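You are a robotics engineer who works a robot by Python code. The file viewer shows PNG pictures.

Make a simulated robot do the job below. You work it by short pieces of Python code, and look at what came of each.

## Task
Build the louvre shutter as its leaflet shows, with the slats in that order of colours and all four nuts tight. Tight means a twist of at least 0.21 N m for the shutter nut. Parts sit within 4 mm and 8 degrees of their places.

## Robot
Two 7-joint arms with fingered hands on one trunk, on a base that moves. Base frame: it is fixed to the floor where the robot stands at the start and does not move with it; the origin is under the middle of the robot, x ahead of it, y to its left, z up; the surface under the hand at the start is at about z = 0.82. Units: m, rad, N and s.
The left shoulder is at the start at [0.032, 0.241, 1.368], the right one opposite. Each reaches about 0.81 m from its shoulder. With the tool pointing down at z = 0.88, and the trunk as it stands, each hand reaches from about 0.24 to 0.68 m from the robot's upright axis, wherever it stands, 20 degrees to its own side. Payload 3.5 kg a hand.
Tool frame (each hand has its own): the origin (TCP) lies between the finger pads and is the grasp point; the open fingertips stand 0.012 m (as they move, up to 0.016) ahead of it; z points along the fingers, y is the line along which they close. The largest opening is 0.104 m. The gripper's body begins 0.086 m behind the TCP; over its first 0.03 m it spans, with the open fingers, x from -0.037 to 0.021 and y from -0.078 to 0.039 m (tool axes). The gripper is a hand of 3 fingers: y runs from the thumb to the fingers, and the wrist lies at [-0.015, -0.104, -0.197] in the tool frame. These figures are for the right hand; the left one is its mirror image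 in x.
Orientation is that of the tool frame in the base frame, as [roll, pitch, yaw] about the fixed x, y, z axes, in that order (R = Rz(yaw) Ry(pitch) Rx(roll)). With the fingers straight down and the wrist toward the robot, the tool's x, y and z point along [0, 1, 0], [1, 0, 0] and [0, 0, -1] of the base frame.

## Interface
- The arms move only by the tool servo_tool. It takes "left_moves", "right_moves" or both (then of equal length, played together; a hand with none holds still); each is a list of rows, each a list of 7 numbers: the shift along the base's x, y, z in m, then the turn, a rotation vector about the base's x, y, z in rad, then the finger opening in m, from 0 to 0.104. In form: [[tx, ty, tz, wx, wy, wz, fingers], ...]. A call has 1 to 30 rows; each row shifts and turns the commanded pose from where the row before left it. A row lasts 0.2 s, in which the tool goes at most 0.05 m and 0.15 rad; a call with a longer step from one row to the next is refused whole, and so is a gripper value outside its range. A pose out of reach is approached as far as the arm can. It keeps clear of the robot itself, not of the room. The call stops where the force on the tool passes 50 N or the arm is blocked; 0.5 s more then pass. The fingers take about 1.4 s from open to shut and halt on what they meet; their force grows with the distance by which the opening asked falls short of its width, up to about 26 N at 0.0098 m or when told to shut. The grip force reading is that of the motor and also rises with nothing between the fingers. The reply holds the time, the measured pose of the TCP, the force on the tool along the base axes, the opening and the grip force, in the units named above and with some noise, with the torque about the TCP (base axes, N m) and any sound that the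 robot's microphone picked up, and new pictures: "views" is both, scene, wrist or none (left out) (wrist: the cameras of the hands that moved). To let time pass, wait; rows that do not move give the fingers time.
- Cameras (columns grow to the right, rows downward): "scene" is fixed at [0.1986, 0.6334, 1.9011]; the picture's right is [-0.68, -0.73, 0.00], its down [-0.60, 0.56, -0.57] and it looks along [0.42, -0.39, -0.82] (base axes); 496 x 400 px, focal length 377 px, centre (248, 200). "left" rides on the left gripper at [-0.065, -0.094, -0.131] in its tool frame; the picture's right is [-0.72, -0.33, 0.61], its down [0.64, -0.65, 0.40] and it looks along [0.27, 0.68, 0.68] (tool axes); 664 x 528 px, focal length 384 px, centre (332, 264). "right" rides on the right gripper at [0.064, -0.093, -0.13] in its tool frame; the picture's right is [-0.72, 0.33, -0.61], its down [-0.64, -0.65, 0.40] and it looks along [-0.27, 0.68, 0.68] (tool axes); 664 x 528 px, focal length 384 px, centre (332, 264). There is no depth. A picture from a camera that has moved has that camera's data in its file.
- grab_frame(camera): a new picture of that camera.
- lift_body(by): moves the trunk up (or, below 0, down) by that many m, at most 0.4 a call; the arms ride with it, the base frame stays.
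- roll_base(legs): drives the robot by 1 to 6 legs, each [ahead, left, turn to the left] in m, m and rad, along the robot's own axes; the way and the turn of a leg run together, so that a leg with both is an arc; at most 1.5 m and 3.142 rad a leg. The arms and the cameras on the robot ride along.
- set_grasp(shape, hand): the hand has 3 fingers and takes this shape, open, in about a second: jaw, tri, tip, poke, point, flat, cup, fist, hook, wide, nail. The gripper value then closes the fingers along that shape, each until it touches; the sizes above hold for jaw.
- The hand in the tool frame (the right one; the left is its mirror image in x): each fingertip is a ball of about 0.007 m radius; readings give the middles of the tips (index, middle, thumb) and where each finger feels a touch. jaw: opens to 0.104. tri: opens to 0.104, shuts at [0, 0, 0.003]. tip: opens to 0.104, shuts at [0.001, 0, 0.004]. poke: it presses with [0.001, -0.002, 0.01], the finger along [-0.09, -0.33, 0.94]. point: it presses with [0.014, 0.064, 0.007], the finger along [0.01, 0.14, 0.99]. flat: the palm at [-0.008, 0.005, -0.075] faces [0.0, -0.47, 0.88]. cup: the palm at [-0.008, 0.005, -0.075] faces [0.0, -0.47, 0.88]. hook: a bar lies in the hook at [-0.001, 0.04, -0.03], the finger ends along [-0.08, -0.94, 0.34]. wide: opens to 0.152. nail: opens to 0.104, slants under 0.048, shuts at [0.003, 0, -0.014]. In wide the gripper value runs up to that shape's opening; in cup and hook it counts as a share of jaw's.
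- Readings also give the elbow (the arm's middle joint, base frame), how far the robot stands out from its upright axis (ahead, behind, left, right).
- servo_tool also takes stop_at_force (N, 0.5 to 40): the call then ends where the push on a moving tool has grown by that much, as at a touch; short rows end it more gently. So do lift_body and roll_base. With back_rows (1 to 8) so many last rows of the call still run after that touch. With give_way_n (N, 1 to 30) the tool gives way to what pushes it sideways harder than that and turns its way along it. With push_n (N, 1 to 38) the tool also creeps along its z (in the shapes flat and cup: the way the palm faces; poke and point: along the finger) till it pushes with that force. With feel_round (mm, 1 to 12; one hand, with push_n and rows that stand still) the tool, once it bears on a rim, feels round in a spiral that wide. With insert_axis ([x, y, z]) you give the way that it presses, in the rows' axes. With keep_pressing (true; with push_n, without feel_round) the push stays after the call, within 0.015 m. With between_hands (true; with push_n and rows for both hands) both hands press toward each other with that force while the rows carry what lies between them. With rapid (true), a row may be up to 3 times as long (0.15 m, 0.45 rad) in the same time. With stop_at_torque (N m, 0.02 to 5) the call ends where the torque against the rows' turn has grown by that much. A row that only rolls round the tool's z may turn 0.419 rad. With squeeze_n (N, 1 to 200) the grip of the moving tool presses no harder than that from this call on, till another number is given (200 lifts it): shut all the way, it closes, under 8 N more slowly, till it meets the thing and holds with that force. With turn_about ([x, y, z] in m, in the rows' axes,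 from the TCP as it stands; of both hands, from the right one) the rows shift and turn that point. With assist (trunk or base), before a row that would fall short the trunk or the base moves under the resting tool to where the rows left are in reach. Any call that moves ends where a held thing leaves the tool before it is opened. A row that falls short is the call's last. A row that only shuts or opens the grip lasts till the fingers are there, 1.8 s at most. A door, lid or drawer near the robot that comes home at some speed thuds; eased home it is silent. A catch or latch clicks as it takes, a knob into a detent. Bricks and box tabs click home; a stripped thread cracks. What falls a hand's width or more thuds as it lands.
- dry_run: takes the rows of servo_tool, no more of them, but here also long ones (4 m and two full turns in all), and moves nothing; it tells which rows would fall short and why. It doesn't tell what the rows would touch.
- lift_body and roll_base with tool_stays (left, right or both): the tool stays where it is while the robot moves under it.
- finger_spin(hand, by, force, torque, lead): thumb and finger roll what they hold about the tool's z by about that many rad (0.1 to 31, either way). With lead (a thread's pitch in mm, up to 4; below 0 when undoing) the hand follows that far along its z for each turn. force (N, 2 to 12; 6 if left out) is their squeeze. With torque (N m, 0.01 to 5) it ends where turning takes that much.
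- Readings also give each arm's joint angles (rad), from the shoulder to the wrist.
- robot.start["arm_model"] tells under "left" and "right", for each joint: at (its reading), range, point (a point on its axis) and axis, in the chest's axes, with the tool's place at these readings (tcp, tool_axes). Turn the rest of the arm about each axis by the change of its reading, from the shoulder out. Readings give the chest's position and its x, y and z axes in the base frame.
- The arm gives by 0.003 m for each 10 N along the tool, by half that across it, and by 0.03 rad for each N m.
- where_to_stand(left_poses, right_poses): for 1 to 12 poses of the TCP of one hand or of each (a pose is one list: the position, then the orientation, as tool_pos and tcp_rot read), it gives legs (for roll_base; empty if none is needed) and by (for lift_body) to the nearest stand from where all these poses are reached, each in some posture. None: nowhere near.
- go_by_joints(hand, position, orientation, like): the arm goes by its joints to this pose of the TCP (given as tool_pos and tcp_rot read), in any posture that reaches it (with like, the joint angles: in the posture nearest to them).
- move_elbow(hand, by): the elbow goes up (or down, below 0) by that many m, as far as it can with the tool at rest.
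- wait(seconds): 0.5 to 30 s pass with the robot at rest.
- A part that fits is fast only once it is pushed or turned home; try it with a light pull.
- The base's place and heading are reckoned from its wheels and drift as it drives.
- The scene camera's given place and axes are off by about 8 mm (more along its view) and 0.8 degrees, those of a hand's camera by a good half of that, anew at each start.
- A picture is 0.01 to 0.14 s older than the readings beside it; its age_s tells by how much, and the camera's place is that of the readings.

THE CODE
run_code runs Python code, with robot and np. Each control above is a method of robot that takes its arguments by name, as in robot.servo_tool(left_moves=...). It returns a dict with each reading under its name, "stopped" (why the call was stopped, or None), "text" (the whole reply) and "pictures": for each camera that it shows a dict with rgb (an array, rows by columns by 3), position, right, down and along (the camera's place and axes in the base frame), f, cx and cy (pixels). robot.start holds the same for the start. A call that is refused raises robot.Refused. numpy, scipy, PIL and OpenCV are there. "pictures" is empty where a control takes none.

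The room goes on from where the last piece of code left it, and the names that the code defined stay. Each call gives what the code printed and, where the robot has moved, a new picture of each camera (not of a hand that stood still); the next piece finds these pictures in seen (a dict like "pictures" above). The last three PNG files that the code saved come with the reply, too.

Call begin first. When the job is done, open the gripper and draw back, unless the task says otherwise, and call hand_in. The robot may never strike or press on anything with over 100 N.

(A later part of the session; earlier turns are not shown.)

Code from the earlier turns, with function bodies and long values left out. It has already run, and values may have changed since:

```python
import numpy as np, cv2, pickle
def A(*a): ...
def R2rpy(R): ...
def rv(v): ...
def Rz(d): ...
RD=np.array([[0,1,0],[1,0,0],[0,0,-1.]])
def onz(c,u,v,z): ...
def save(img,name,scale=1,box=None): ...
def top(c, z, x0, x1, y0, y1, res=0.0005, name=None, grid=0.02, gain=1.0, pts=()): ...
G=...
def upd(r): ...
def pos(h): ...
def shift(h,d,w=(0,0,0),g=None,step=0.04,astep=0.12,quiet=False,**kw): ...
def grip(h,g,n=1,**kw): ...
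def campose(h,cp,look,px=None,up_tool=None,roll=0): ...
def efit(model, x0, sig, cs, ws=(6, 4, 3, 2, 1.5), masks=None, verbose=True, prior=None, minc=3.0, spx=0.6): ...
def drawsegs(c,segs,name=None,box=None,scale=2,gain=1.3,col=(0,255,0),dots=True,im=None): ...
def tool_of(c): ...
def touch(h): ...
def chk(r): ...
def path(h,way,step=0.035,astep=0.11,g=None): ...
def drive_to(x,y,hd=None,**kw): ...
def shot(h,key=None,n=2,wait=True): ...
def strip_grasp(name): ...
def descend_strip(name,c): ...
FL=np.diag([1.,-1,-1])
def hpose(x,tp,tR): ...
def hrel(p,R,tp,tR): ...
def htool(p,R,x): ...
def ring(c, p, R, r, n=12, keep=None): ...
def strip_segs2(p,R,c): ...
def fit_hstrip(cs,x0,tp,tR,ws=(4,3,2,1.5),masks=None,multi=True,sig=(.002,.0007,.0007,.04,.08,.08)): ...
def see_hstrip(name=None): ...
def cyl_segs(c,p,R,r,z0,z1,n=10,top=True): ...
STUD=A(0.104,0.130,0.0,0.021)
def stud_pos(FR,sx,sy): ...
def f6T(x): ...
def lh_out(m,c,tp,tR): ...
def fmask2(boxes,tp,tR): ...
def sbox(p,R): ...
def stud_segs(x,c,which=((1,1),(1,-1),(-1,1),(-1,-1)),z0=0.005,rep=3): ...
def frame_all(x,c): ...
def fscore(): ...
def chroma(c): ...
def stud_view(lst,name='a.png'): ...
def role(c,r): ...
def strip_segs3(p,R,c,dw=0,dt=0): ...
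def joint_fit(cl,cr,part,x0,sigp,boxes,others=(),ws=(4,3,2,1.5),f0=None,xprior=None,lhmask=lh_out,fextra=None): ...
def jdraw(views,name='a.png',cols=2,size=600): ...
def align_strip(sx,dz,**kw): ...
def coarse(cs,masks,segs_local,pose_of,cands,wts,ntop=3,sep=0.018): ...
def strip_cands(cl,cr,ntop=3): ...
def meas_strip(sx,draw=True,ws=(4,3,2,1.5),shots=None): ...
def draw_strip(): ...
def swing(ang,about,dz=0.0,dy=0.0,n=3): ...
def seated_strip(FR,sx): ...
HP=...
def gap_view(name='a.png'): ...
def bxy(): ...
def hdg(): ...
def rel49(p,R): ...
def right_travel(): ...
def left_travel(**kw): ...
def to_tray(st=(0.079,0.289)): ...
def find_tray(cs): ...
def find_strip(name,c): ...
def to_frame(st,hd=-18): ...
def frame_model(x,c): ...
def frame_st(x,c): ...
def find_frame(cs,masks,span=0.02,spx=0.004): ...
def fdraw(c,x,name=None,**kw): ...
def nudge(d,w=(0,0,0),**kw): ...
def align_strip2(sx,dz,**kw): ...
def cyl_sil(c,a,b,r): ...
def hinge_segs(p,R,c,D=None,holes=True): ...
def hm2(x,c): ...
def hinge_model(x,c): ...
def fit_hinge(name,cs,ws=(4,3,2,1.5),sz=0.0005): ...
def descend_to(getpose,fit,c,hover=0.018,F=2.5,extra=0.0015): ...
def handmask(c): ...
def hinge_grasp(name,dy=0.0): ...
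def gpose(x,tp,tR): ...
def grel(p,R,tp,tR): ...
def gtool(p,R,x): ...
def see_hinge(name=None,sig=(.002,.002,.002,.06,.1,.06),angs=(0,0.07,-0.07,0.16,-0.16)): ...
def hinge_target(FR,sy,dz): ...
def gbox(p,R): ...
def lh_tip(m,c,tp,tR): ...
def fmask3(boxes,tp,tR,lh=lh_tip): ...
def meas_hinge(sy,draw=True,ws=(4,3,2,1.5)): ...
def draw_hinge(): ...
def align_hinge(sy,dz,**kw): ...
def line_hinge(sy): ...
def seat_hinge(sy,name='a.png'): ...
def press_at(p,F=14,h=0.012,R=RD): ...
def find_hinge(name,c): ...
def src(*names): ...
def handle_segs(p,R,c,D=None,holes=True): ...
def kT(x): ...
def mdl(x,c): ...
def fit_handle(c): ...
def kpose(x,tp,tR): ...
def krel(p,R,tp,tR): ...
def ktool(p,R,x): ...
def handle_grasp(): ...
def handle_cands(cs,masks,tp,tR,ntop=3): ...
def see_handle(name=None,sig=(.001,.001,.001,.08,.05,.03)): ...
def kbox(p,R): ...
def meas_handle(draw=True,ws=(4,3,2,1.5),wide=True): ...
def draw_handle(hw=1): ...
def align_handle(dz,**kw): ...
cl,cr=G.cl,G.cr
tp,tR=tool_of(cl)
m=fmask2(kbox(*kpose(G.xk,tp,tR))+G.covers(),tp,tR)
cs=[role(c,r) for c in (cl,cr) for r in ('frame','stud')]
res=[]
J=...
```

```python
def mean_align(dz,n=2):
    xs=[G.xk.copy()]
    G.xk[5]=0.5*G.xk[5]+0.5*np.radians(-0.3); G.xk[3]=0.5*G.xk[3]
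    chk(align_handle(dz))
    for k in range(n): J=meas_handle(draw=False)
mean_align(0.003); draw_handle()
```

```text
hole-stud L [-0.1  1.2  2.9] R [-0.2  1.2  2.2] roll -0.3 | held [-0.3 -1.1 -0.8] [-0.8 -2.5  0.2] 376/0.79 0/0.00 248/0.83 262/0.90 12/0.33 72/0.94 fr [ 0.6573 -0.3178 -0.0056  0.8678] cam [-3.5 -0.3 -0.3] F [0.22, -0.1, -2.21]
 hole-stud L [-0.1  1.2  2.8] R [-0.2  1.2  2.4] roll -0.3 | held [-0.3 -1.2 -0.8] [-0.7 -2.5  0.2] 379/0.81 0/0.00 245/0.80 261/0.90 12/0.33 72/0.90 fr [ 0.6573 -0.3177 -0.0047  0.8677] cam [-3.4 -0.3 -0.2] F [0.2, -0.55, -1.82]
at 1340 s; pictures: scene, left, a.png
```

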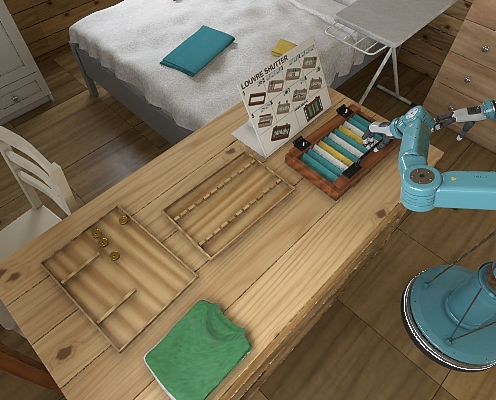

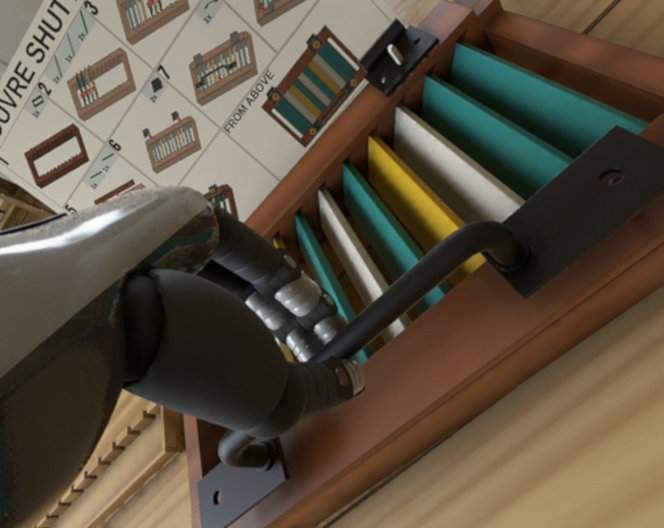

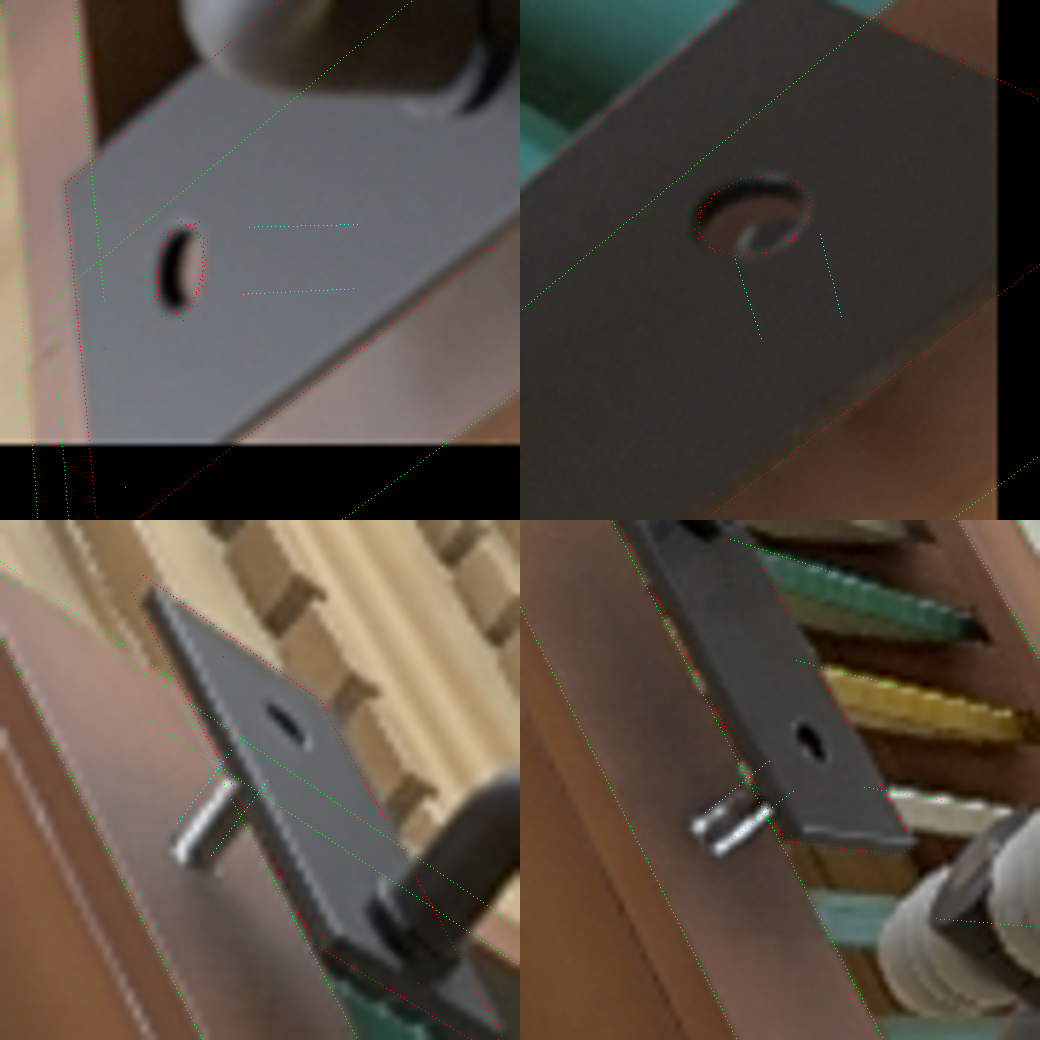

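```python
for k in range(3):
    e=(G.J['L']+G.J['R'])/2
    if np.abs(e[:2]).max()<0.0006: break
    chk(nudge(A(-e[0],-e[1],0))); J=meas_handle(draw=False)
J=G.J
if max(np.abs(J['L'][:2]).max(),np.abs(J['R'][:2]).max())<0.0012:
    r=shift('left',[0,0,-0.009],step=0.0015,stop_at_force=2.0); J=meas_handle(draw=False)
draw_handle()
```

```text
hole-stud L [-0.7  0.5  4. ] R [-1.7  0.5  3.7] roll -0.3 | held [-0.4 -1.2 -0.8] [-0.9 -2.5  0.2] 387/0.83 0/0.00 244/0.84 261/0.71 12/0.67 75/0.79 fr [ 0.6579 -0.3176 -0.0022  0.8673] cam [-1.9  0.8 -0.9] F [0.15, 0.03, -2.11]
 hole-stud L [ 0.1 -0.3  4.3] R [-0.8 -0.3  4. ] roll -0.4 | held [-0.4 -1.2 -0.8] [-1.  -2.5  0.2] 386/0.81 0/0.00 247/0.84 264/0.72 12/0.33 75/0.84 fr [ 0.6583 -0.3174 -0.0025  0.8667] cam [-1.7  0.5 -0.4] F [0.41, 0.11, -1.95]
L t 1343.6 p [0.5543, -0.3179, 0.9226] rpy [-179.3   -2.6   89.8] F [0.7, -0.1, -1.9] M [0.01, 0.02, 0.05] w 0.0067 gf 15.6 
   | left_touch: [[-0.0053, 0.005, 0.0022], [0.0111, 0.0051, 0.0017], [0.0001, -0.0065, 0.0014]]
   | left joints allow a turn about the tool's z of: [2.269, -2.094]
 hole-stud L [ 0.4 -0.4 -5.3] R [-0.4 -0.4 -3.8] roll 0.1 | held [-0.3 -1.2 -0.9] [-0.5 -2.9  0.2] 355/0.80 0/0.00 225/0.76 257/0.83 0/0.00 68/0.90 fr [ 0.657  -0.3176 -0.0016  0.866 ] cam [-2.   0.2  1. ] F [0.29, -0.31, -2.17]
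at 1344 s; pictures: scene, left, a.png
```

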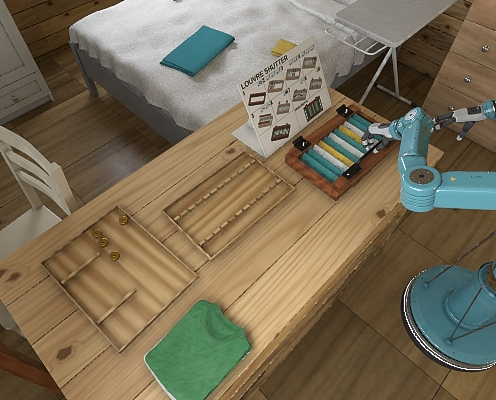

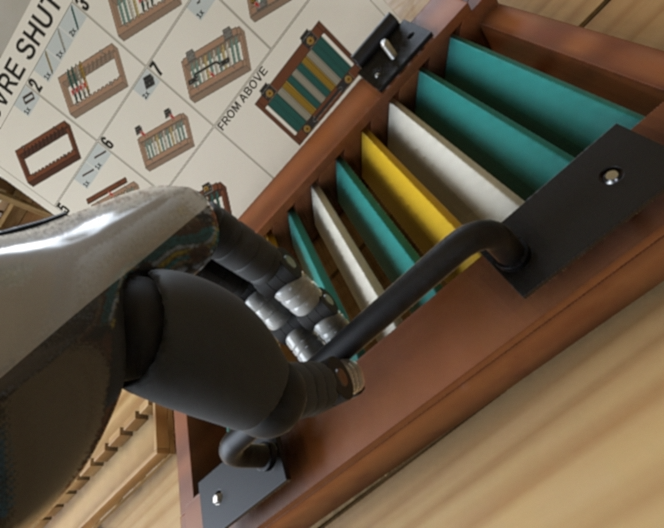

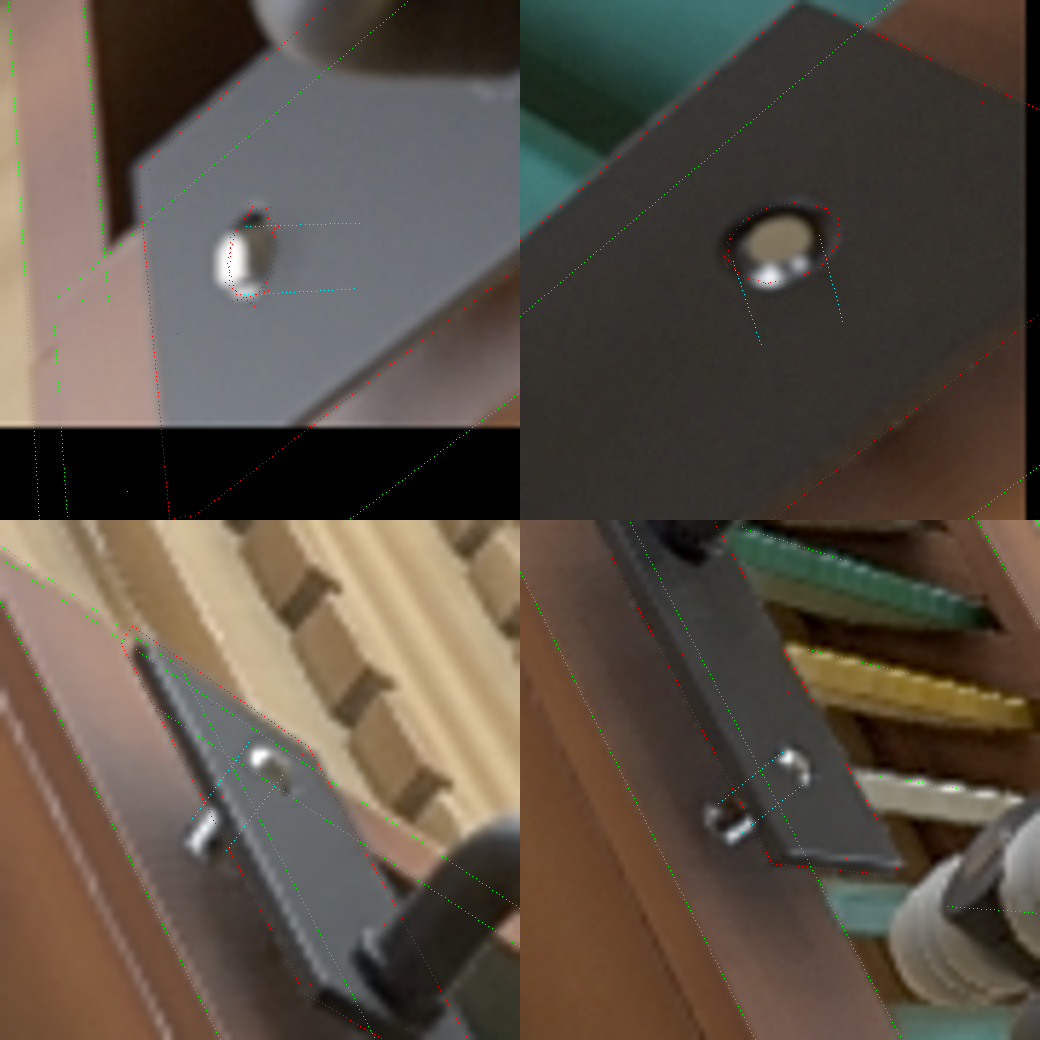

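```python
r=shift('left',[0,0,-0.0145],step=0.0015,stop_at_force=3.0); J=meas_handle()
```

```text
L t 1346.7 p [0.5542, -0.318, 0.9112] rpy [-179.2   -2.6   90. ] F [-0.4, -1.2, -2.3] M [-0.01, -0.01, 0.0] w 0.0067 gf 14.9 STOP:stopped in row 10 (left hand): the force on the tool changed by as much as was asked; the commanded pose now lies on the row's line, as far along as the tool got
   | left_touch: [[-0.0053, 0.0047, 0.0021], [0.0112, 0.005, 0.0018], [-0.0001, -0.0068, 0.0015]]
   | left joints allow a turn about the tool's z of: [2.269, -2.094]
   | stopped in row 10 (left hand): the force on the tool changed by as much as was asked; the commanded pose now lies on the row's line, as far along as the tool got
 hole-stud L [  0.4  -0.7 -16.9] R [  1.   -0.7 -17.5] roll 0.3 | held [-0.2 -1.2 -1.3] [-0.2 -2.6  0.1] 353/0.80 0/0.00 233/0.85 253/0.83 0/0.00 72/0.85 fr [ 0.6561 -0.3175 -0.0053  0.8673] cam [-1.9 -0.6  0.2] F [-0.42, -0.16, -1.83]
at 1347 s; pictures: scene, left, a.png
```

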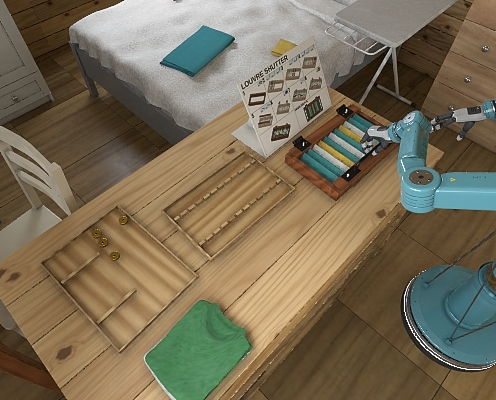

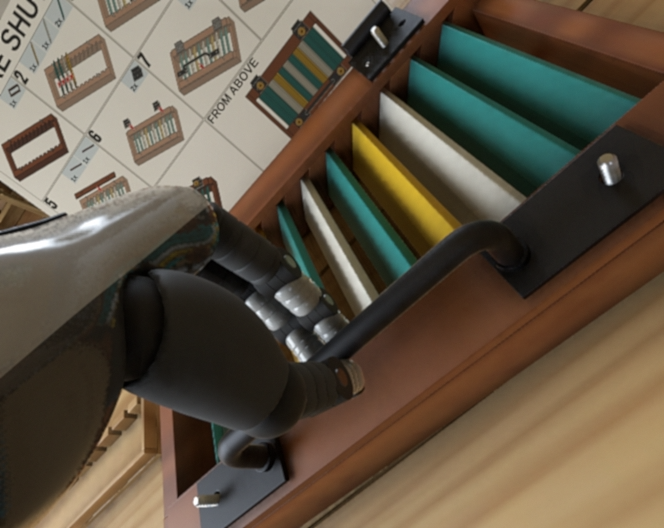

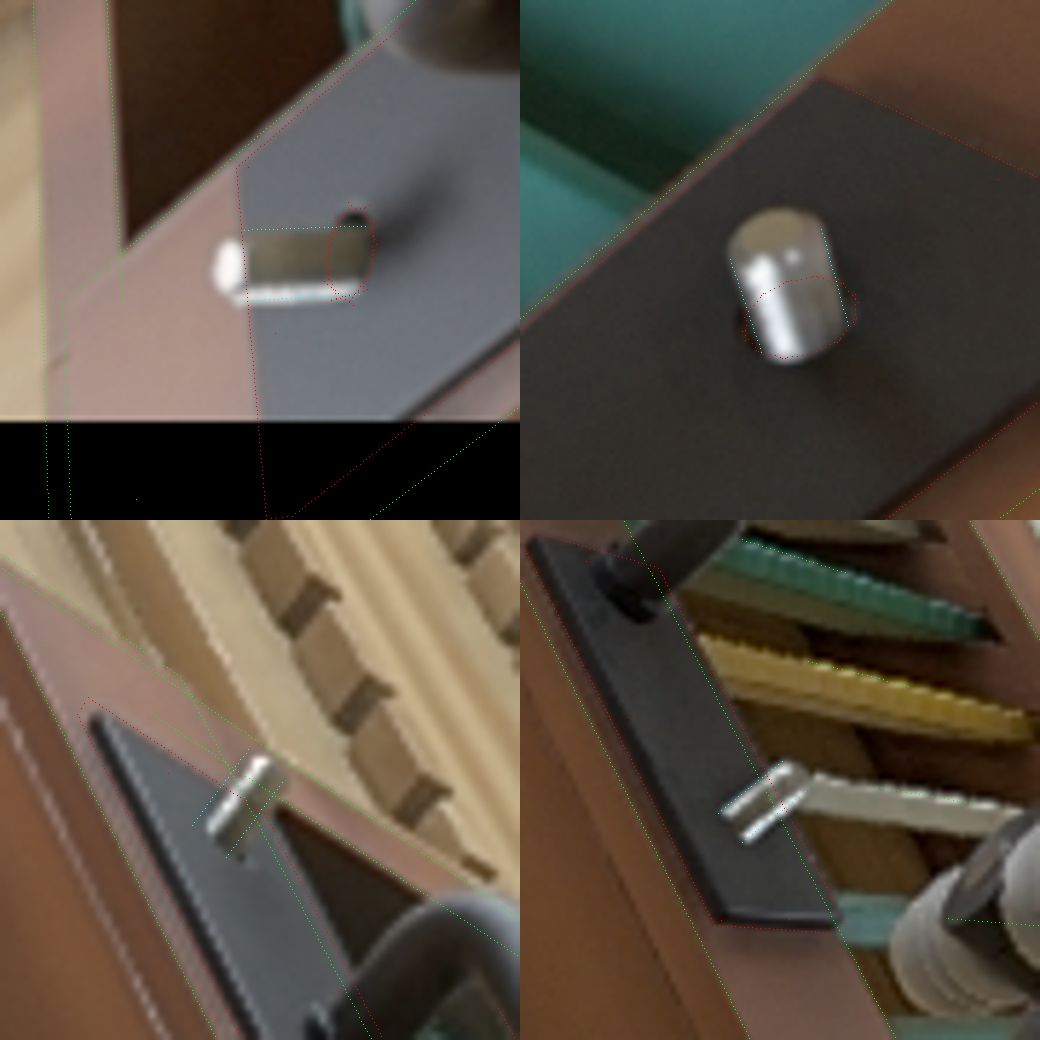

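```python
chk(shift('left',[0,0,-0.001],quiet=True)); grip('left',0.036); chk(shift('left',[0,0,0.05],step=0.008,quiet=True))
def handle_target(FR):
    pf,Rf=f6T(np.r_[FR,0,0][:6]); return pf+Rf@A(-STUD[0],0,0.011),Rf@Rz(90)
G.covers=lambda: [gbox(*hinge_target(np.r_[G.FR,0,0],s,0.011)) for s in (1,-1)]+kbox(*handle_target(G.FR))
G.studz[(-1,1)]=G.studz[(-1,-1)]=0.013
r=robot.set_grasp(shape='poke',hand='left'); upd(r); G.grip['left']=0.0
X=G.J['X'][:6].copy()
for sy in (-1,1):
    z=press_at(stud_pos(X,-1,sy)[0]+[-0.003,-sy*0.02,0.011],F=12,h=0.03,R=RD); print(z)
    chk(shift('left',[0,0,0.03],step=0.015,quiet=True))
```

```text
L t 1349.1 p [0.5558, -0.319, 0.9108] rpy [-179.3   -2.7   89.8] F [0.2, 0.0, 1.2] M [0.0, 0.01, 0.03] w 0.0346 gf 0.0 
   | left_mean force: [-0.52, 0.35, -0.45]
   | right_mean force: [0.11, 0.07, 0.18]
   | left joints allow a turn about the tool's z of: [2.269, -2.094]
L t 1360.5 p [0.5582, -0.4255, 0.8898] rpy [179.7   0.3  90. ] F [-1.7, 0.3, 5.9] M [-0.04, -0.03, -0.01] w 0.0 gf 0.1 STOP:stopped in row 20 (left hand): the force on the tool changed by as much as was asked; the commanded pose now lies on the row's line, as far along as the tool got
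   | left_touch: [[-0.0053, 0.004, 0.0105], -, -]
   | left joints allow a turn about the tool's z of: [1.92, -1.571]
   | stopped in row 20 (left hand): the force on the tool changed by as much as was asked; the commanded pose now lies on the row's line, as far along as the tool got
0.8898
L t 1371.5 p [0.5518, -0.2021, 0.8896] rpy [179.7  -0.1  90.2] F [-1.1, -0.4, 4.9] M [-0.01, -0.01, 0.0] w 0.0 gf 0.0 STOP:stopped in row 20 (left hand): the force on the tool changed by as much as was asked; the commanded pose now lies on the row's line, as far along as the tool got
   | left_touch: [[-0.0053, 0.0041, 0.0108], -, -]
   | left joints allow a turn about the tool's z of: [2.094, -2.618]
   | stopped in row 20 (left hand): the force on the tool changed by as much as was asked; the commanded pose now lies on the row's line, as far along as the tool got
0.8896
at 1374 s; pictures: scene, left
```

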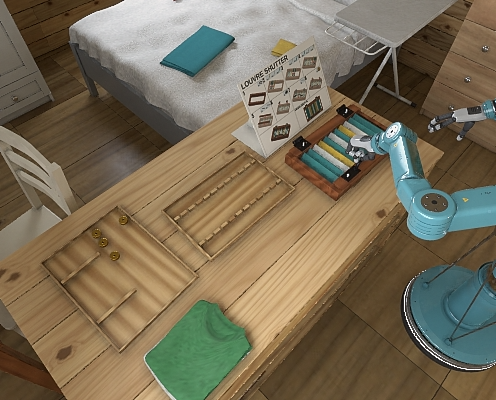

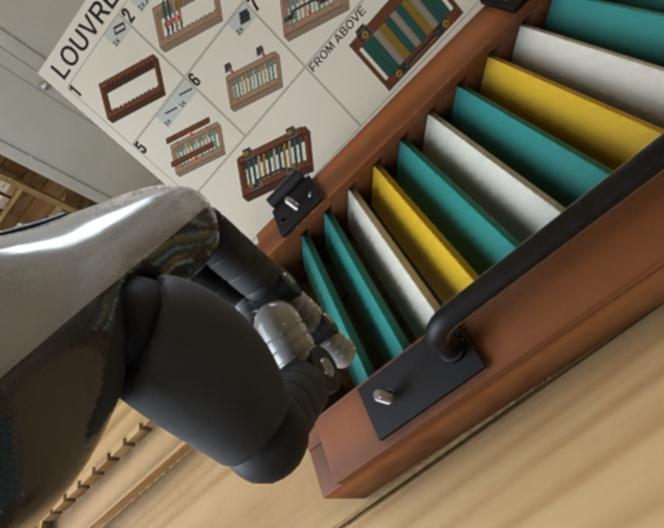

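```python
r=robot.set_grasp(shape='tip',hand='left'); upd(r); G.grip['left']=0.104
grip('left',0.046)
right_travel(); left_travel()
drive_to(*bxy()[:2],-49); drive_to(0.077,0.289)
NC=[shot('left')]
path('left',[(A(0.84,0.53,0.94),RD)]); NC.append(shot('left'))
path('left',[(A(0.87,0.55,0.90),Rz(45)@RD)]); NC.append(shot('left'))
print(G.r['left_joint angles'],G.r['left_elbow'],G.r['left_fingertips'])
ims=[np.array(top(c,0.8395,0.83,1.04,0.42,0.62,res=0.0004,gain=1.2)) for c in NC]; save(np.hstack(ims),'b.png')
```

```text
L t 1376.0 p [0.552, -0.2023, 0.9524] rpy [179.9  -0.1  90.1] F [-0.5, -0.2, -0.4] M [-0.02, 0.02, 0.0] w 0.0467 gf 0.1 
   | left_mean force: [0.01, -0.01, 0.25]
   | right_mean force: [0.16, 0.05, -0.16]
   | left joints allow a turn about the tool's z of: [2.443, -2.793]
base [-0.0623, -0.4437, -0.832] chest [-0.0344, -0.4711, 1.2316] lean 6.2 travel [-0.326, 0.428] out [0.542, 0.24, 0.641, 0.362]
base [0.0704, 0.297, -0.844] chest [0.1, 0.2661, 1.2324] lean 6.2 travel [-0.326, 0.428] out [0.542, 0.24, 0.641, 0.361]
[1.007, 1.504, -1.333, 1.183, 0.981, -1.066, 1.606] [0.5439, 0.58, 1.205] [[-0.0007, 0.0293, 0.0044], [0.0085, -0.0038, -0.0471], [-0.0004, -0.0311, 0.0033]]
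at 1392 s; pictures: scene, right, left, b.png
```

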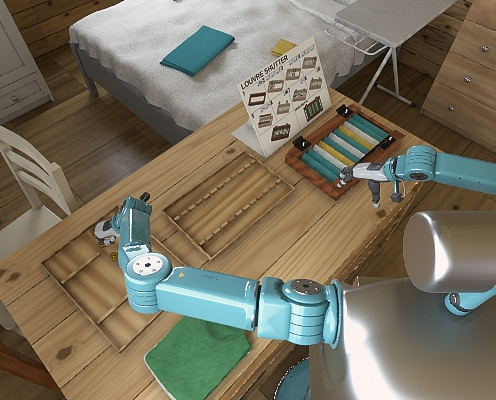

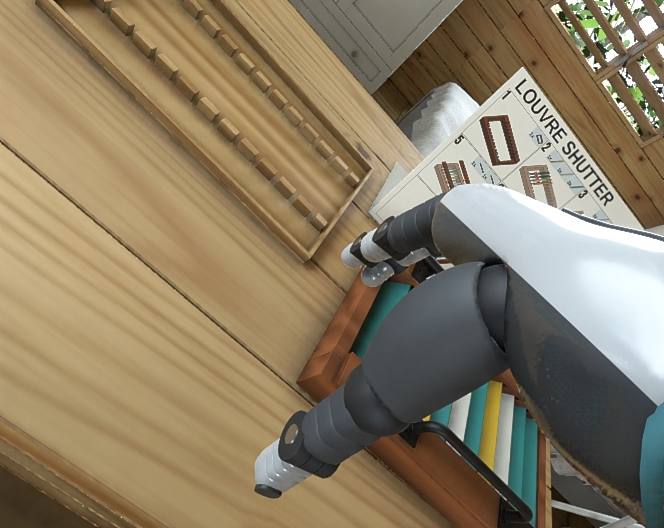

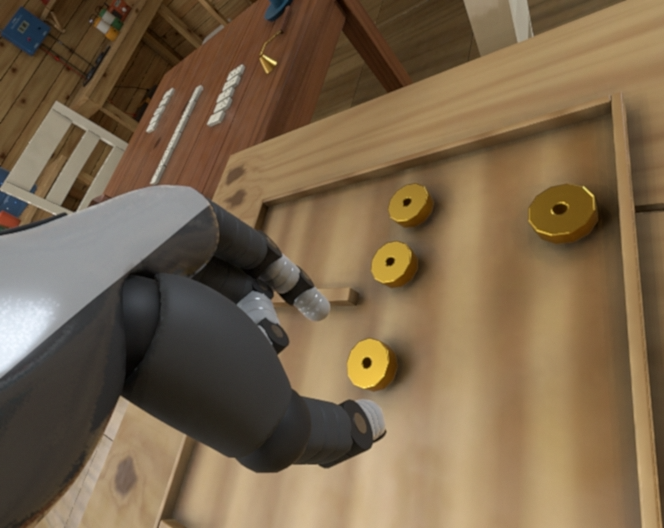

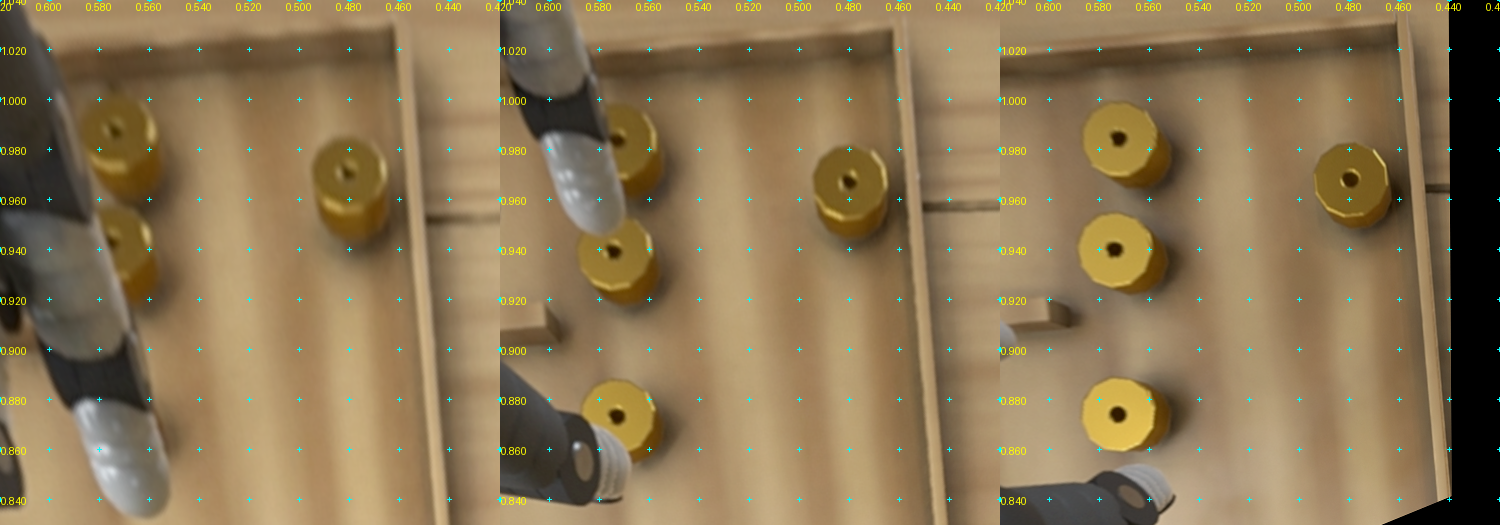

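```python
code='''
ND=A(0.0153,0.012,0.003,0.0004)  # circumradius, thickness, hole radius, chamfer
def nut_segs(p,R,c,D=None,hole=True):
    # p: middle of the top face; R[:,0] is normal to a flat
    r,T,hr,ch=ND if D is None else D; q=R.T@(c['position']-p); t=(np.arange(13)-.5)*np.pi/6; U=np.c_[np.cos(t),np.sin(t),0*t]; S=[]
    tn=np.arange(12)*np.pi/6; vis=q[0]*np.cos(tn)+q[1]*np.sin(tn)>r*0.966
    for i in range(12):
        a,b=U[i]*(r-ch)-[0,0,ch],U[i+1]*(r-ch)-[0,0,ch]; S+=[(a,b if not vis[i] else a)]*2+[(a,b if vis[i] else a)]
        a,b=U[i]*(r-ch)-[0,0,T-ch],U[i+1]*(r-ch)-[0,0,T-ch]; S.append((a,b if vis[i] else a))
        a,b=U[i]*r-[0,0,2*ch],U[i]*r-[0,0,T-2*ch]; S.append((a,b if vis[i]!=vis[i-1] else a))
    S=list(np.array(S)@R.T+p)
    if hole: S+=ring(c,p,R,hr,n=10)
    return S
def nT(x): return A(x[0],x[1],x[3]),rv([0,0,x[2]])
def nbox(p,R): return [p+R@A(0.016*np.cos(t),0.016*np.sin(t),z) for t in np.arange(12)*np.pi/6 for z in (0,-ND[1])]
'''
open('/workdir/runs/start0/lib48.py','w').write(code); exec(code)
G.nuts={}
c=NC[2]
for i,(a,b) in enumerate([(0.874,0.573),(0.940,0.574),(0.9845,0.572),(0.968,0.48)]):
    best=None
    for ph in np.radians([0,10,20]):
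        m=lambda x,cc:nut_segs(*nT(x[:4]),cc,np.r_[x[4:7],0.0004])
        x=efit(m,[a,b,ph,0.8395,0.0153,0.012,0.003],[.002,.002,.15,.0003,.001,.002,.0005],[c],ws=(4,3,2,1.5),verbose=False); s=fscore()
        if best is None or s[0]>best[0][0]: best=(s,x)
    print(i,best[0],best[1],np.degrees(best[1][2])); G.nuts[i]=best[1][:4].copy()
S=sum([nut_segs(*nT(G.nuts[i]),c) for i in range(4)],[])
drawsegs(c,S,'a.png',box=(320,160,620,410),scale=4.5,gain=1.0)
```

```text
0 (np.float64(32.61803633499206), np.float64(0.9444444444444444), 36) [0.8741 0.5728 0.0452 0.8395 0.0152 0.0114 0.0031] 2.5901092343371452
1 (np.float64(32.01255492492965), np.float64(0.9444444444444444), 36) [0.9401 0.5742 0.0219 0.8395 0.0154 0.011  0.0029] 1.254600573946367
2 (np.float64(30.044442019328237), np.float64(0.8857142857142857), 35) [0.9845 0.5725 0.33   0.8395 0.0152 0.011  0.0028] 18.90732580825458
3 (np.float64(45.231347234015125), np.float64(0.8545454545454545), 55) [0.9683 0.4798 0.0911 0.8395 0.0157 0.0102 0.003 ] 5.221504976288109
at 1392 s; pictures: a.png
```

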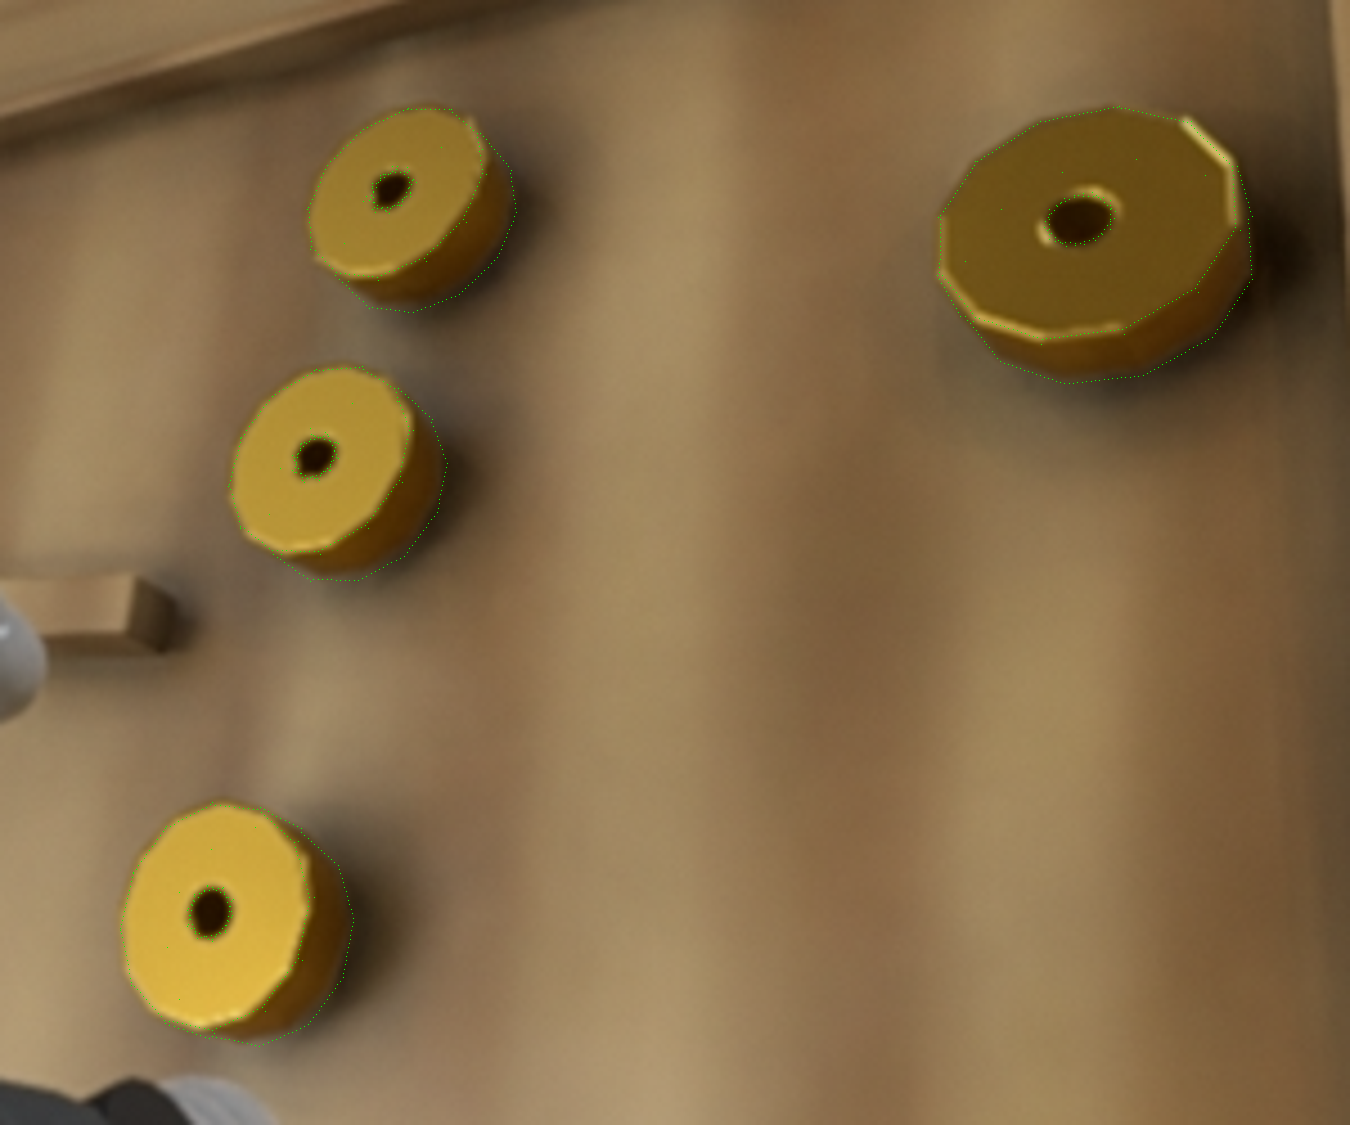

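```python
code='''
def fit_nut(i,c,zs=0.0005):
    x0=G.nuts[i].copy(); best=None
    for ph in (0,0.17,-0.17):
        x=efit(lambda x,cc:nut_segs(*nT(x),cc),x0+A(0,0,ph,0),[.002,.002,.1,zs],[c],ws=(5,3,2,1.5),verbose=False,prior=np.r_[x0[:2],x0[2]+ph,G.nz]); s=fscore()
        if best is None or s[0]>best[0][0]+1.5: best=(s,x)
    G.nuts[i]=best[1]; print(' nut',i,best[1],'s %d q %.2f n %d'%best[0])
def nut_grasp(i,yaw):
    x=G.nuts[i]; a=np.degrees(x[2]); a+=30*np.round((yaw-a)/30); R=Rz(a)@RD
    return A(x[0],x[1],G.nz-0.0035)-R@A(0.0005,-0.0005,0.0035),R
'''
open('/workdir/runs/start0/lib48.py','a').write(code); exec(code)
G.nz=0.839; ND[1]=0.011
p,R=nut_grasp(0,0); path('left',[(p+[0,0,0.04],R)],step=0.02); NC.append(shot('left'))
def m(x,cc):
    j=[k is cc for k in NC].index(True); o=x[10+3*j:13+3*j]; D=np.r_[x[7:10],0.0004]
    return nut_segs(A(x[0],x[1],x[6])+o,rv([0,0,x[2]]),cc,D)+nut_segs(A(x[3],x[4],x[6])+o,rv([0,0,x[5]]),cc,D)
x=efit(m,np.r_[G.nuts[0][:3],G.nuts[3][:3],0.839,0.0153,0.011,0.003,np.zeros(12)],np.r_[[.002,.002,.1]*2,.003,.001,.002,.0005,np.ones(12)*0.0004],NC[1:],ws=(4,3,2,1.5))
c=descend_to(lambda:nut_grasp(0,0),lambda c:fit_nut(0,c),NC[-1],hover=0.016,F=2.5,extra=0.003)
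print(pos('left'),G.r['left_fingertips'])
drawsegs(c,nut_segs(*nT(G.nuts[0]),c),'a.png',box=(250,260,450,460),scale=5)
```

```text
fit n 232 med 0.27 in 0.75 x [ 0.8743  0.5727 -0.0468  0.9681  0.4801  0.1086  0.8392  0.0153  0.0096  0.0031  0.      0.      0.     -0.0003  0.0003 -0.0001 -0.0002 -0.
  0.0004  0.0005 -0.0002 -0.0003] sd [ 0.373   0.5024 46.6095  0.7255  0.2469 47.3697  0.8258  0.0819  0.2041  0.0701  0.4     0.4     0.4     0.3057  0.2552  0.3222  0.3091  0.2883
  0.2875  0.2794  0.2706  0.2887]
 nut 0 [ 0.8749  0.5722 -0.0349  0.839 ] s 32 q 0.74 n 46
 nut 0 [0.8752 0.574  0.0408 0.8389] s 34 q 0.78 n 49
 hover err [-1.3 -0.3 -1.9] [-0.   0.   4.3]
 nut 0 [ 0.8751  0.5735 -0.0186  0.839 ] s 32 q 0.67 n 48
 hover err [-0.3 -0.3 -0.3] [-0.1 -0.1 -3.6]
L t 1399.1 p [0.8741, 0.5721, 0.8374] rpy [-180.     0.1   92.5] F [-0.5, -0.4, -0.3] M [0.0, 0.02, 0.01] w 0.0469 gf 0.0 STOP:stopped in row 8 (left hand): the force on the tool changed by as much as was asked; the commanded pose now lies on the row's line, as far along as the tool got
   | left_touch: [-, -, [-0.0043, -0.0348, 0.012]]
   | left joints allow a turn about the tool's z of: [0.0, 0.0]
   | stopped in row 8 (left hand): the force on the tool changed by as much as was asked; the commanded pose now lies on the row's line, as far along as the tool got
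 nut 0 [ 0.8751  0.5733 -0.0478  0.839 ] s 32 q 0.70 n 46
 astride err [-0.5 -1.   1.1] [-0.  -0.1 -5.3] [0.08, -0.12, 0.43] ['left_touch: [-, -, [-0.0039, -0.0352, 0.0124]]']
[0.8741 0.5721 0.8374] [[-0.0007, 0.0293, 0.0044], [0.0085, -0.0038, -0.0471], [-0.0004, -0.0311, 0.0033]]
at 1400 s; pictures: scene, left, a.png
```

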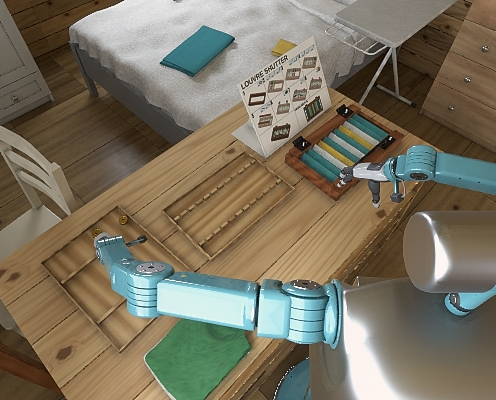

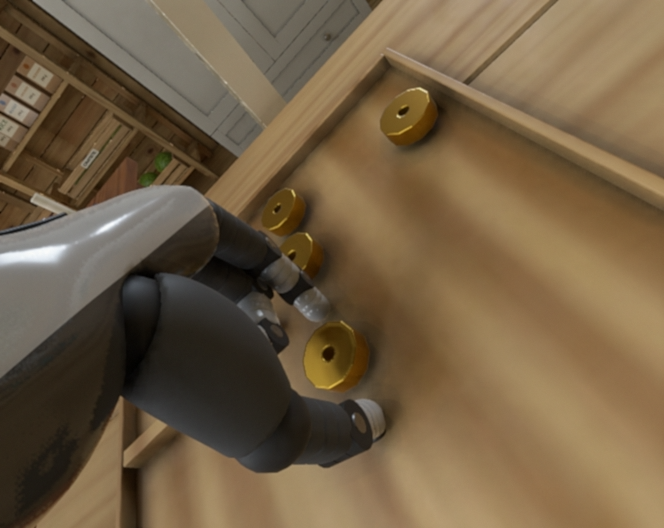

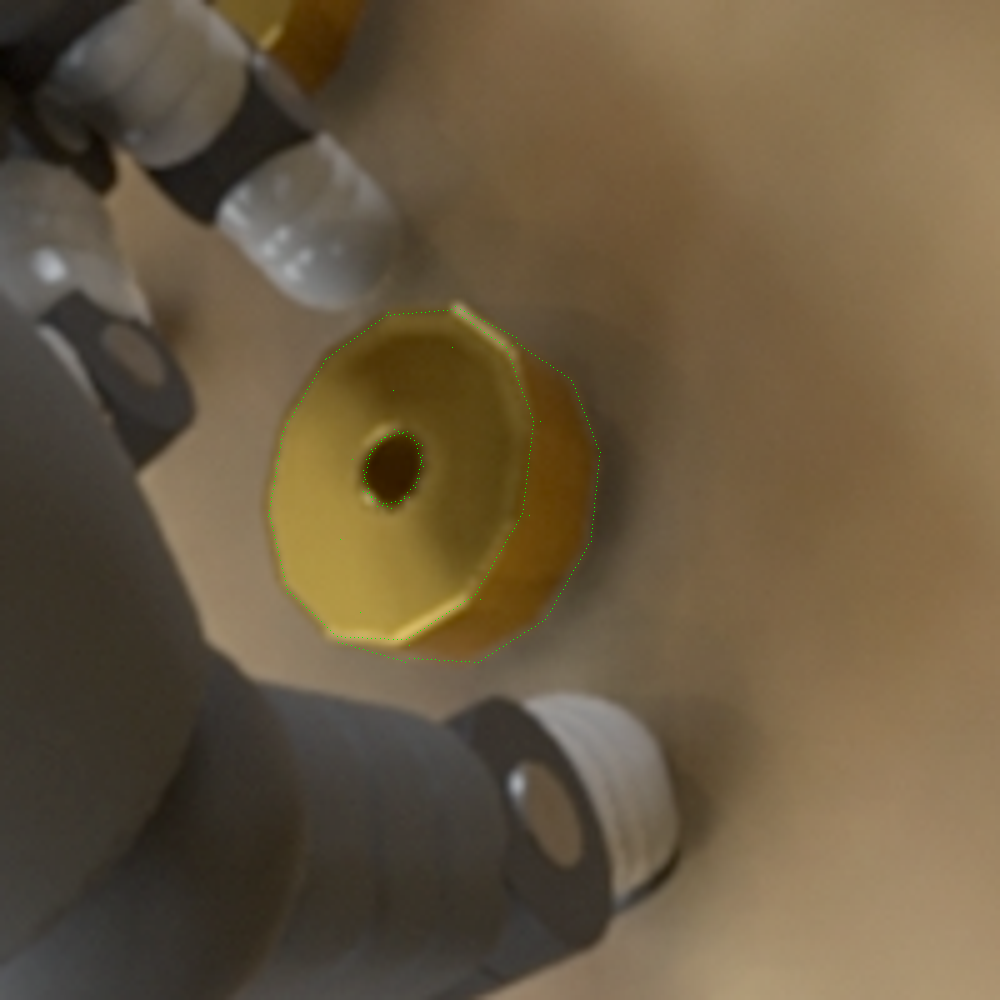

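```python
code='''
def npose(x,tp,tR): return tp+tR@x[:3],tR@FL@rv([x[3],x[4],0])@rv([0,0,x[5]])
def nrel(p,R,tp,tR):
    M=(tR@FL).T@R; ax=np.cross([0,0,1],M[:,2]); w=ax/max(np.linalg.norm(ax),1e-9)*np.arcsin(min(1,np.linalg.norm(ax))); Q=rv(w).T@M
    return np.r_[tR.T@(p-tp),w[:2],(np.arctan2(Q[1,0],Q[0,0])+np.pi/12)%(np.pi/6)-np.pi/12]
def see_nut(name=None,sig=(.002,.001,.0015,.06,.12,.15)):
    c=shot('left'); tp,tR=tool_of(c); best=None
    for d in (A(0,0,0,0,0,0),A(0,0,0,0,0.12,0),A(0,0,0,0,-0.12,0),A(0,0,0,0,0,0.17),A(0,0,0,0,0,-0.17)):
        x=efit(lambda x,cc:nut_segs(*npose(x,tp,tR),cc),G.xn+d,sig,[c],ws=(5,3,2,1.5),verbose=False); s=fscore()
        if best is None or s[0]>best[0][0]+1: best=(s,x)
    G.xn=x=best[1]; G.cl=c; p,R=npose(x,tp,tR)
    print(G.r['t'],'held',np.round(x[:3]*1000,1),np.round(np.degrees(x[3:]),1),'s %d q %.2f n %d'%best[0],'z %.4f'%p[2],'up',R[:,2].round(3),'gf',G.r['left_finger_force'],'Fz',G.r['left_mean force'][2],touch('left'))
    if name: drawsegs(c,nut_segs(p,R,c),name,box=(260,280,420,440),scale=5)
'''
open('/workdir/runs/start0/lib48.py','a').write(code); exec(code)
ND[1]=0.0103
print(G.r['left_joint angles'])
G.xn=nrel(*nT(G.nuts[0]),*tool_of(c)); print(G.xn)
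grip('left',0.035); grip('left',0.0,squeeze_n=10); see_nut()
chk(shift('left',[0,0,0.008],step=0.002,quiet=True)); see_nut(); upd(robot.wait(seconds=2)); see_nut('a.png'); print(G.r['left_fingertips'])
```

```text
[0.801, 1.497, -1.478, 0.941, 1.721, -0.298, 0.449]
[ 0.001   0.0006 -0.0011  0.0001 -0.0014 -0.0919]
L t 1400.9 p [0.8743, 0.5736, 0.8385] rpy [179.9   0.1  92.5] F [-0.1, 0.1, 2.0] M [0.0, 0.02, -0.02] w 0.0327 gf 0.0 
   | left_mean force: [-0.21, -0.12, 0.66]
   | left_touch: [[-0.0031, 0.0274, 0.0129], -, [-0.0043, -0.0313, 0.012]]
   | right_mean force: [-0.12, 0.03, 0.27]
   | left joints allow a turn about the tool's z of: [0.0, 0.0]
L t 1401.6 p [0.8745, 0.5734, 0.8389] rpy [180.    0.1  92.6] F [0.4, -0.1, 2.7] M [0.04, -0.08, 0.02] w 0.0199 gf 5.4 
   | left_mean force: [-0.21, 0.17, 2.13]
   | left_touch: [[-0.0024, 0.0187, 0.009], -, [0.0005, -0.0157, 0.0056]]
   | right_mean force: [0.13, 0.09, -0.19]
   | left joints allow a turn about the tool's z of: [0.0, 0.0]
1402.1 held [ 0.6  0.9 -2. ] [  0.5   2.9 -17.6] s 21 q 0.75 n 28 z 0.8406 up [0.004 0.053 0.999] gf 9.9 Fz 1.56 ['left_touch: [[-0.0008, 0.0161, 0.0053], -, [0.0018, -0.0131, 0.0029]]']
1403.7 held [ 0.8  1.  -1.9] [ -0.4   2.  -21.3] s 23 q 0.77 n 30 z 0.8485 up [-0.009  0.036  0.999] gf 10.3 Fz -0.7 ['left_touch: [[-0.0006, 0.0148, 0.0038], -, [0.0008, -0.013, 0.0032]]']
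1406.2 held [ 1.   1.1 -2.1] [  0.5   3.  -17.9] s 20 q 0.78 n 27 z 0.8486 up [0.007 0.055 0.998] gf 9.8 Fz -0.64 ['left_touch: [[0.001, 0.0142, 0.004], -, [0.0009, -0.013, 0.0034]]']
[[0.0001, 0.0193, 0.005], [0.0077, -0.0029, -0.0591], [-0.0001, -0.0183, 0.0027]]
at 1406 s; pictures: scene, left, a.png
```

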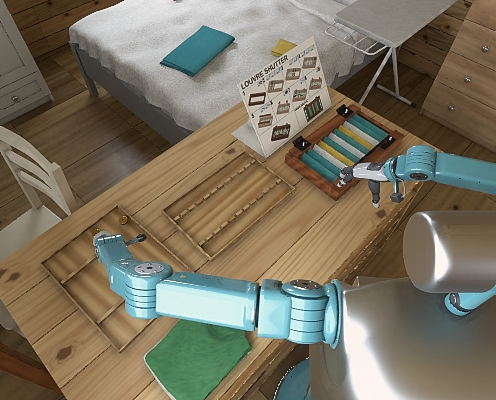

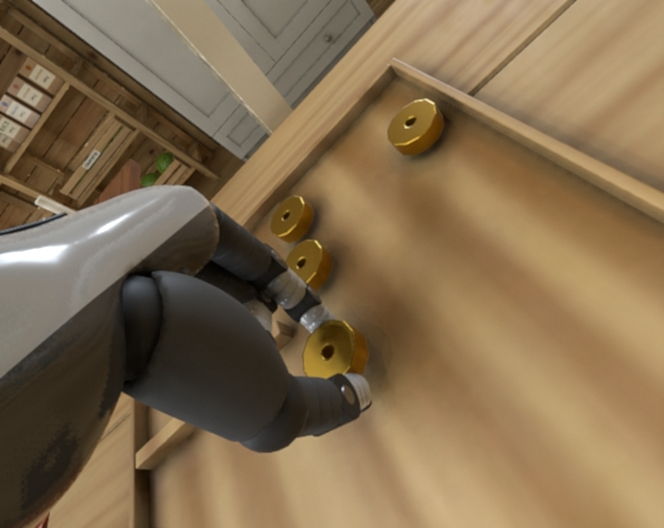

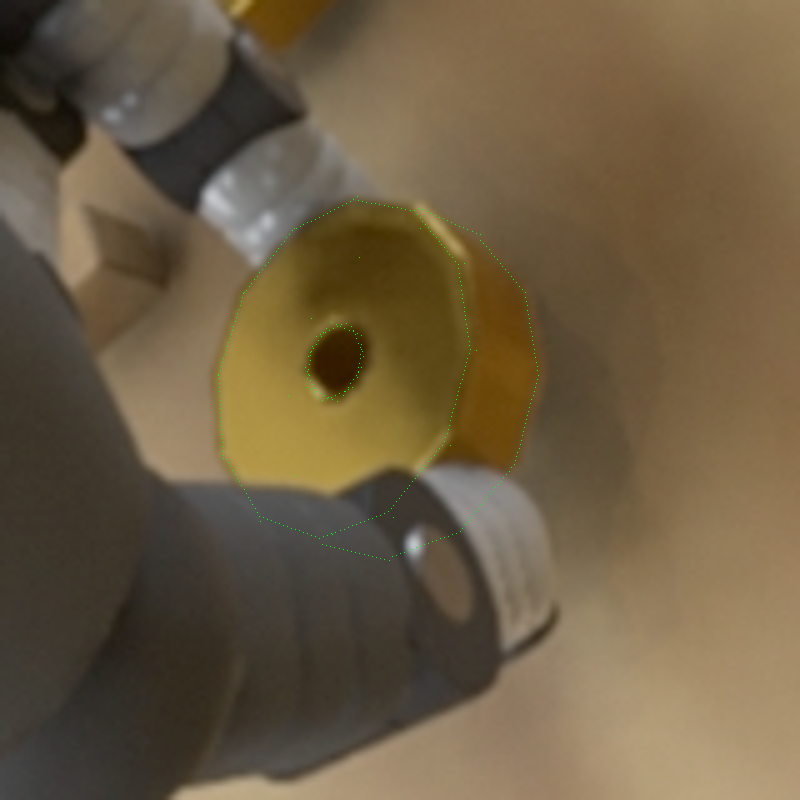

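```python
ND[:]=[0.0154,0.0117,0.003,0.0006]
chk(shift('left',[0,0,0.05],step=0.01,quiet=True)); see_nut()
left_travel(step=0.025); see_nut()
to_frame((-0.05,-0.45)); 
sp=stud_pos(G.FR,-1,-1)[0]
p,R=campose('right',[0.33,-0.56,0.97],sp+[0,0,0.02],px=(260,220)); print(p,R2rpy(R), (p+np.array(HP)@R.T)[:,2].min())
```

```text
1408.2 held [ 0.9  1.1 -2. ] [ -1.1  -2.4 -18.7] s 20 q 0.72 n 29 z 0.8989 up [-0.018 -0.042  0.999] gf 10.1 Fz -0.53 ['left_touch: [[0.0003, 0.0152, 0.0044], -, [0.0011, -0.0133, 0.0028]]']
1411.4 held [ 1.8  1.2 -1.6] [  0.2   1.1 -19.1] s 19 q 0.70 n 27 z 0.9809 up [0.004 0.016 1.   ] gf 9.6 Fz -0.83 ['left_touch: [[0.0, 0.0152, 0.0029], -, [0.0017, -0.0133, 0.0031]]']
base [-0.0417, -0.4394, -0.836] chest [-0.0155, -0.4697, 1.2305] lean 6.2 travel [-0.325, 0.429] out [0.542, 0.24, 0.637, 0.362]
base [-0.0384, -0.4379, -0.342] chest [-0.0045, -0.4535, 1.2317] lean 6.2 travel [-0.325, 0.429] out [0.542, 0.24, 0.637, 0.362]
[ 0.4887 -0.5422  0.9031] [2.6468 0.0408 2.1163] 0.8583177717445499
at 1418 s; pictures: scene, right, left
```

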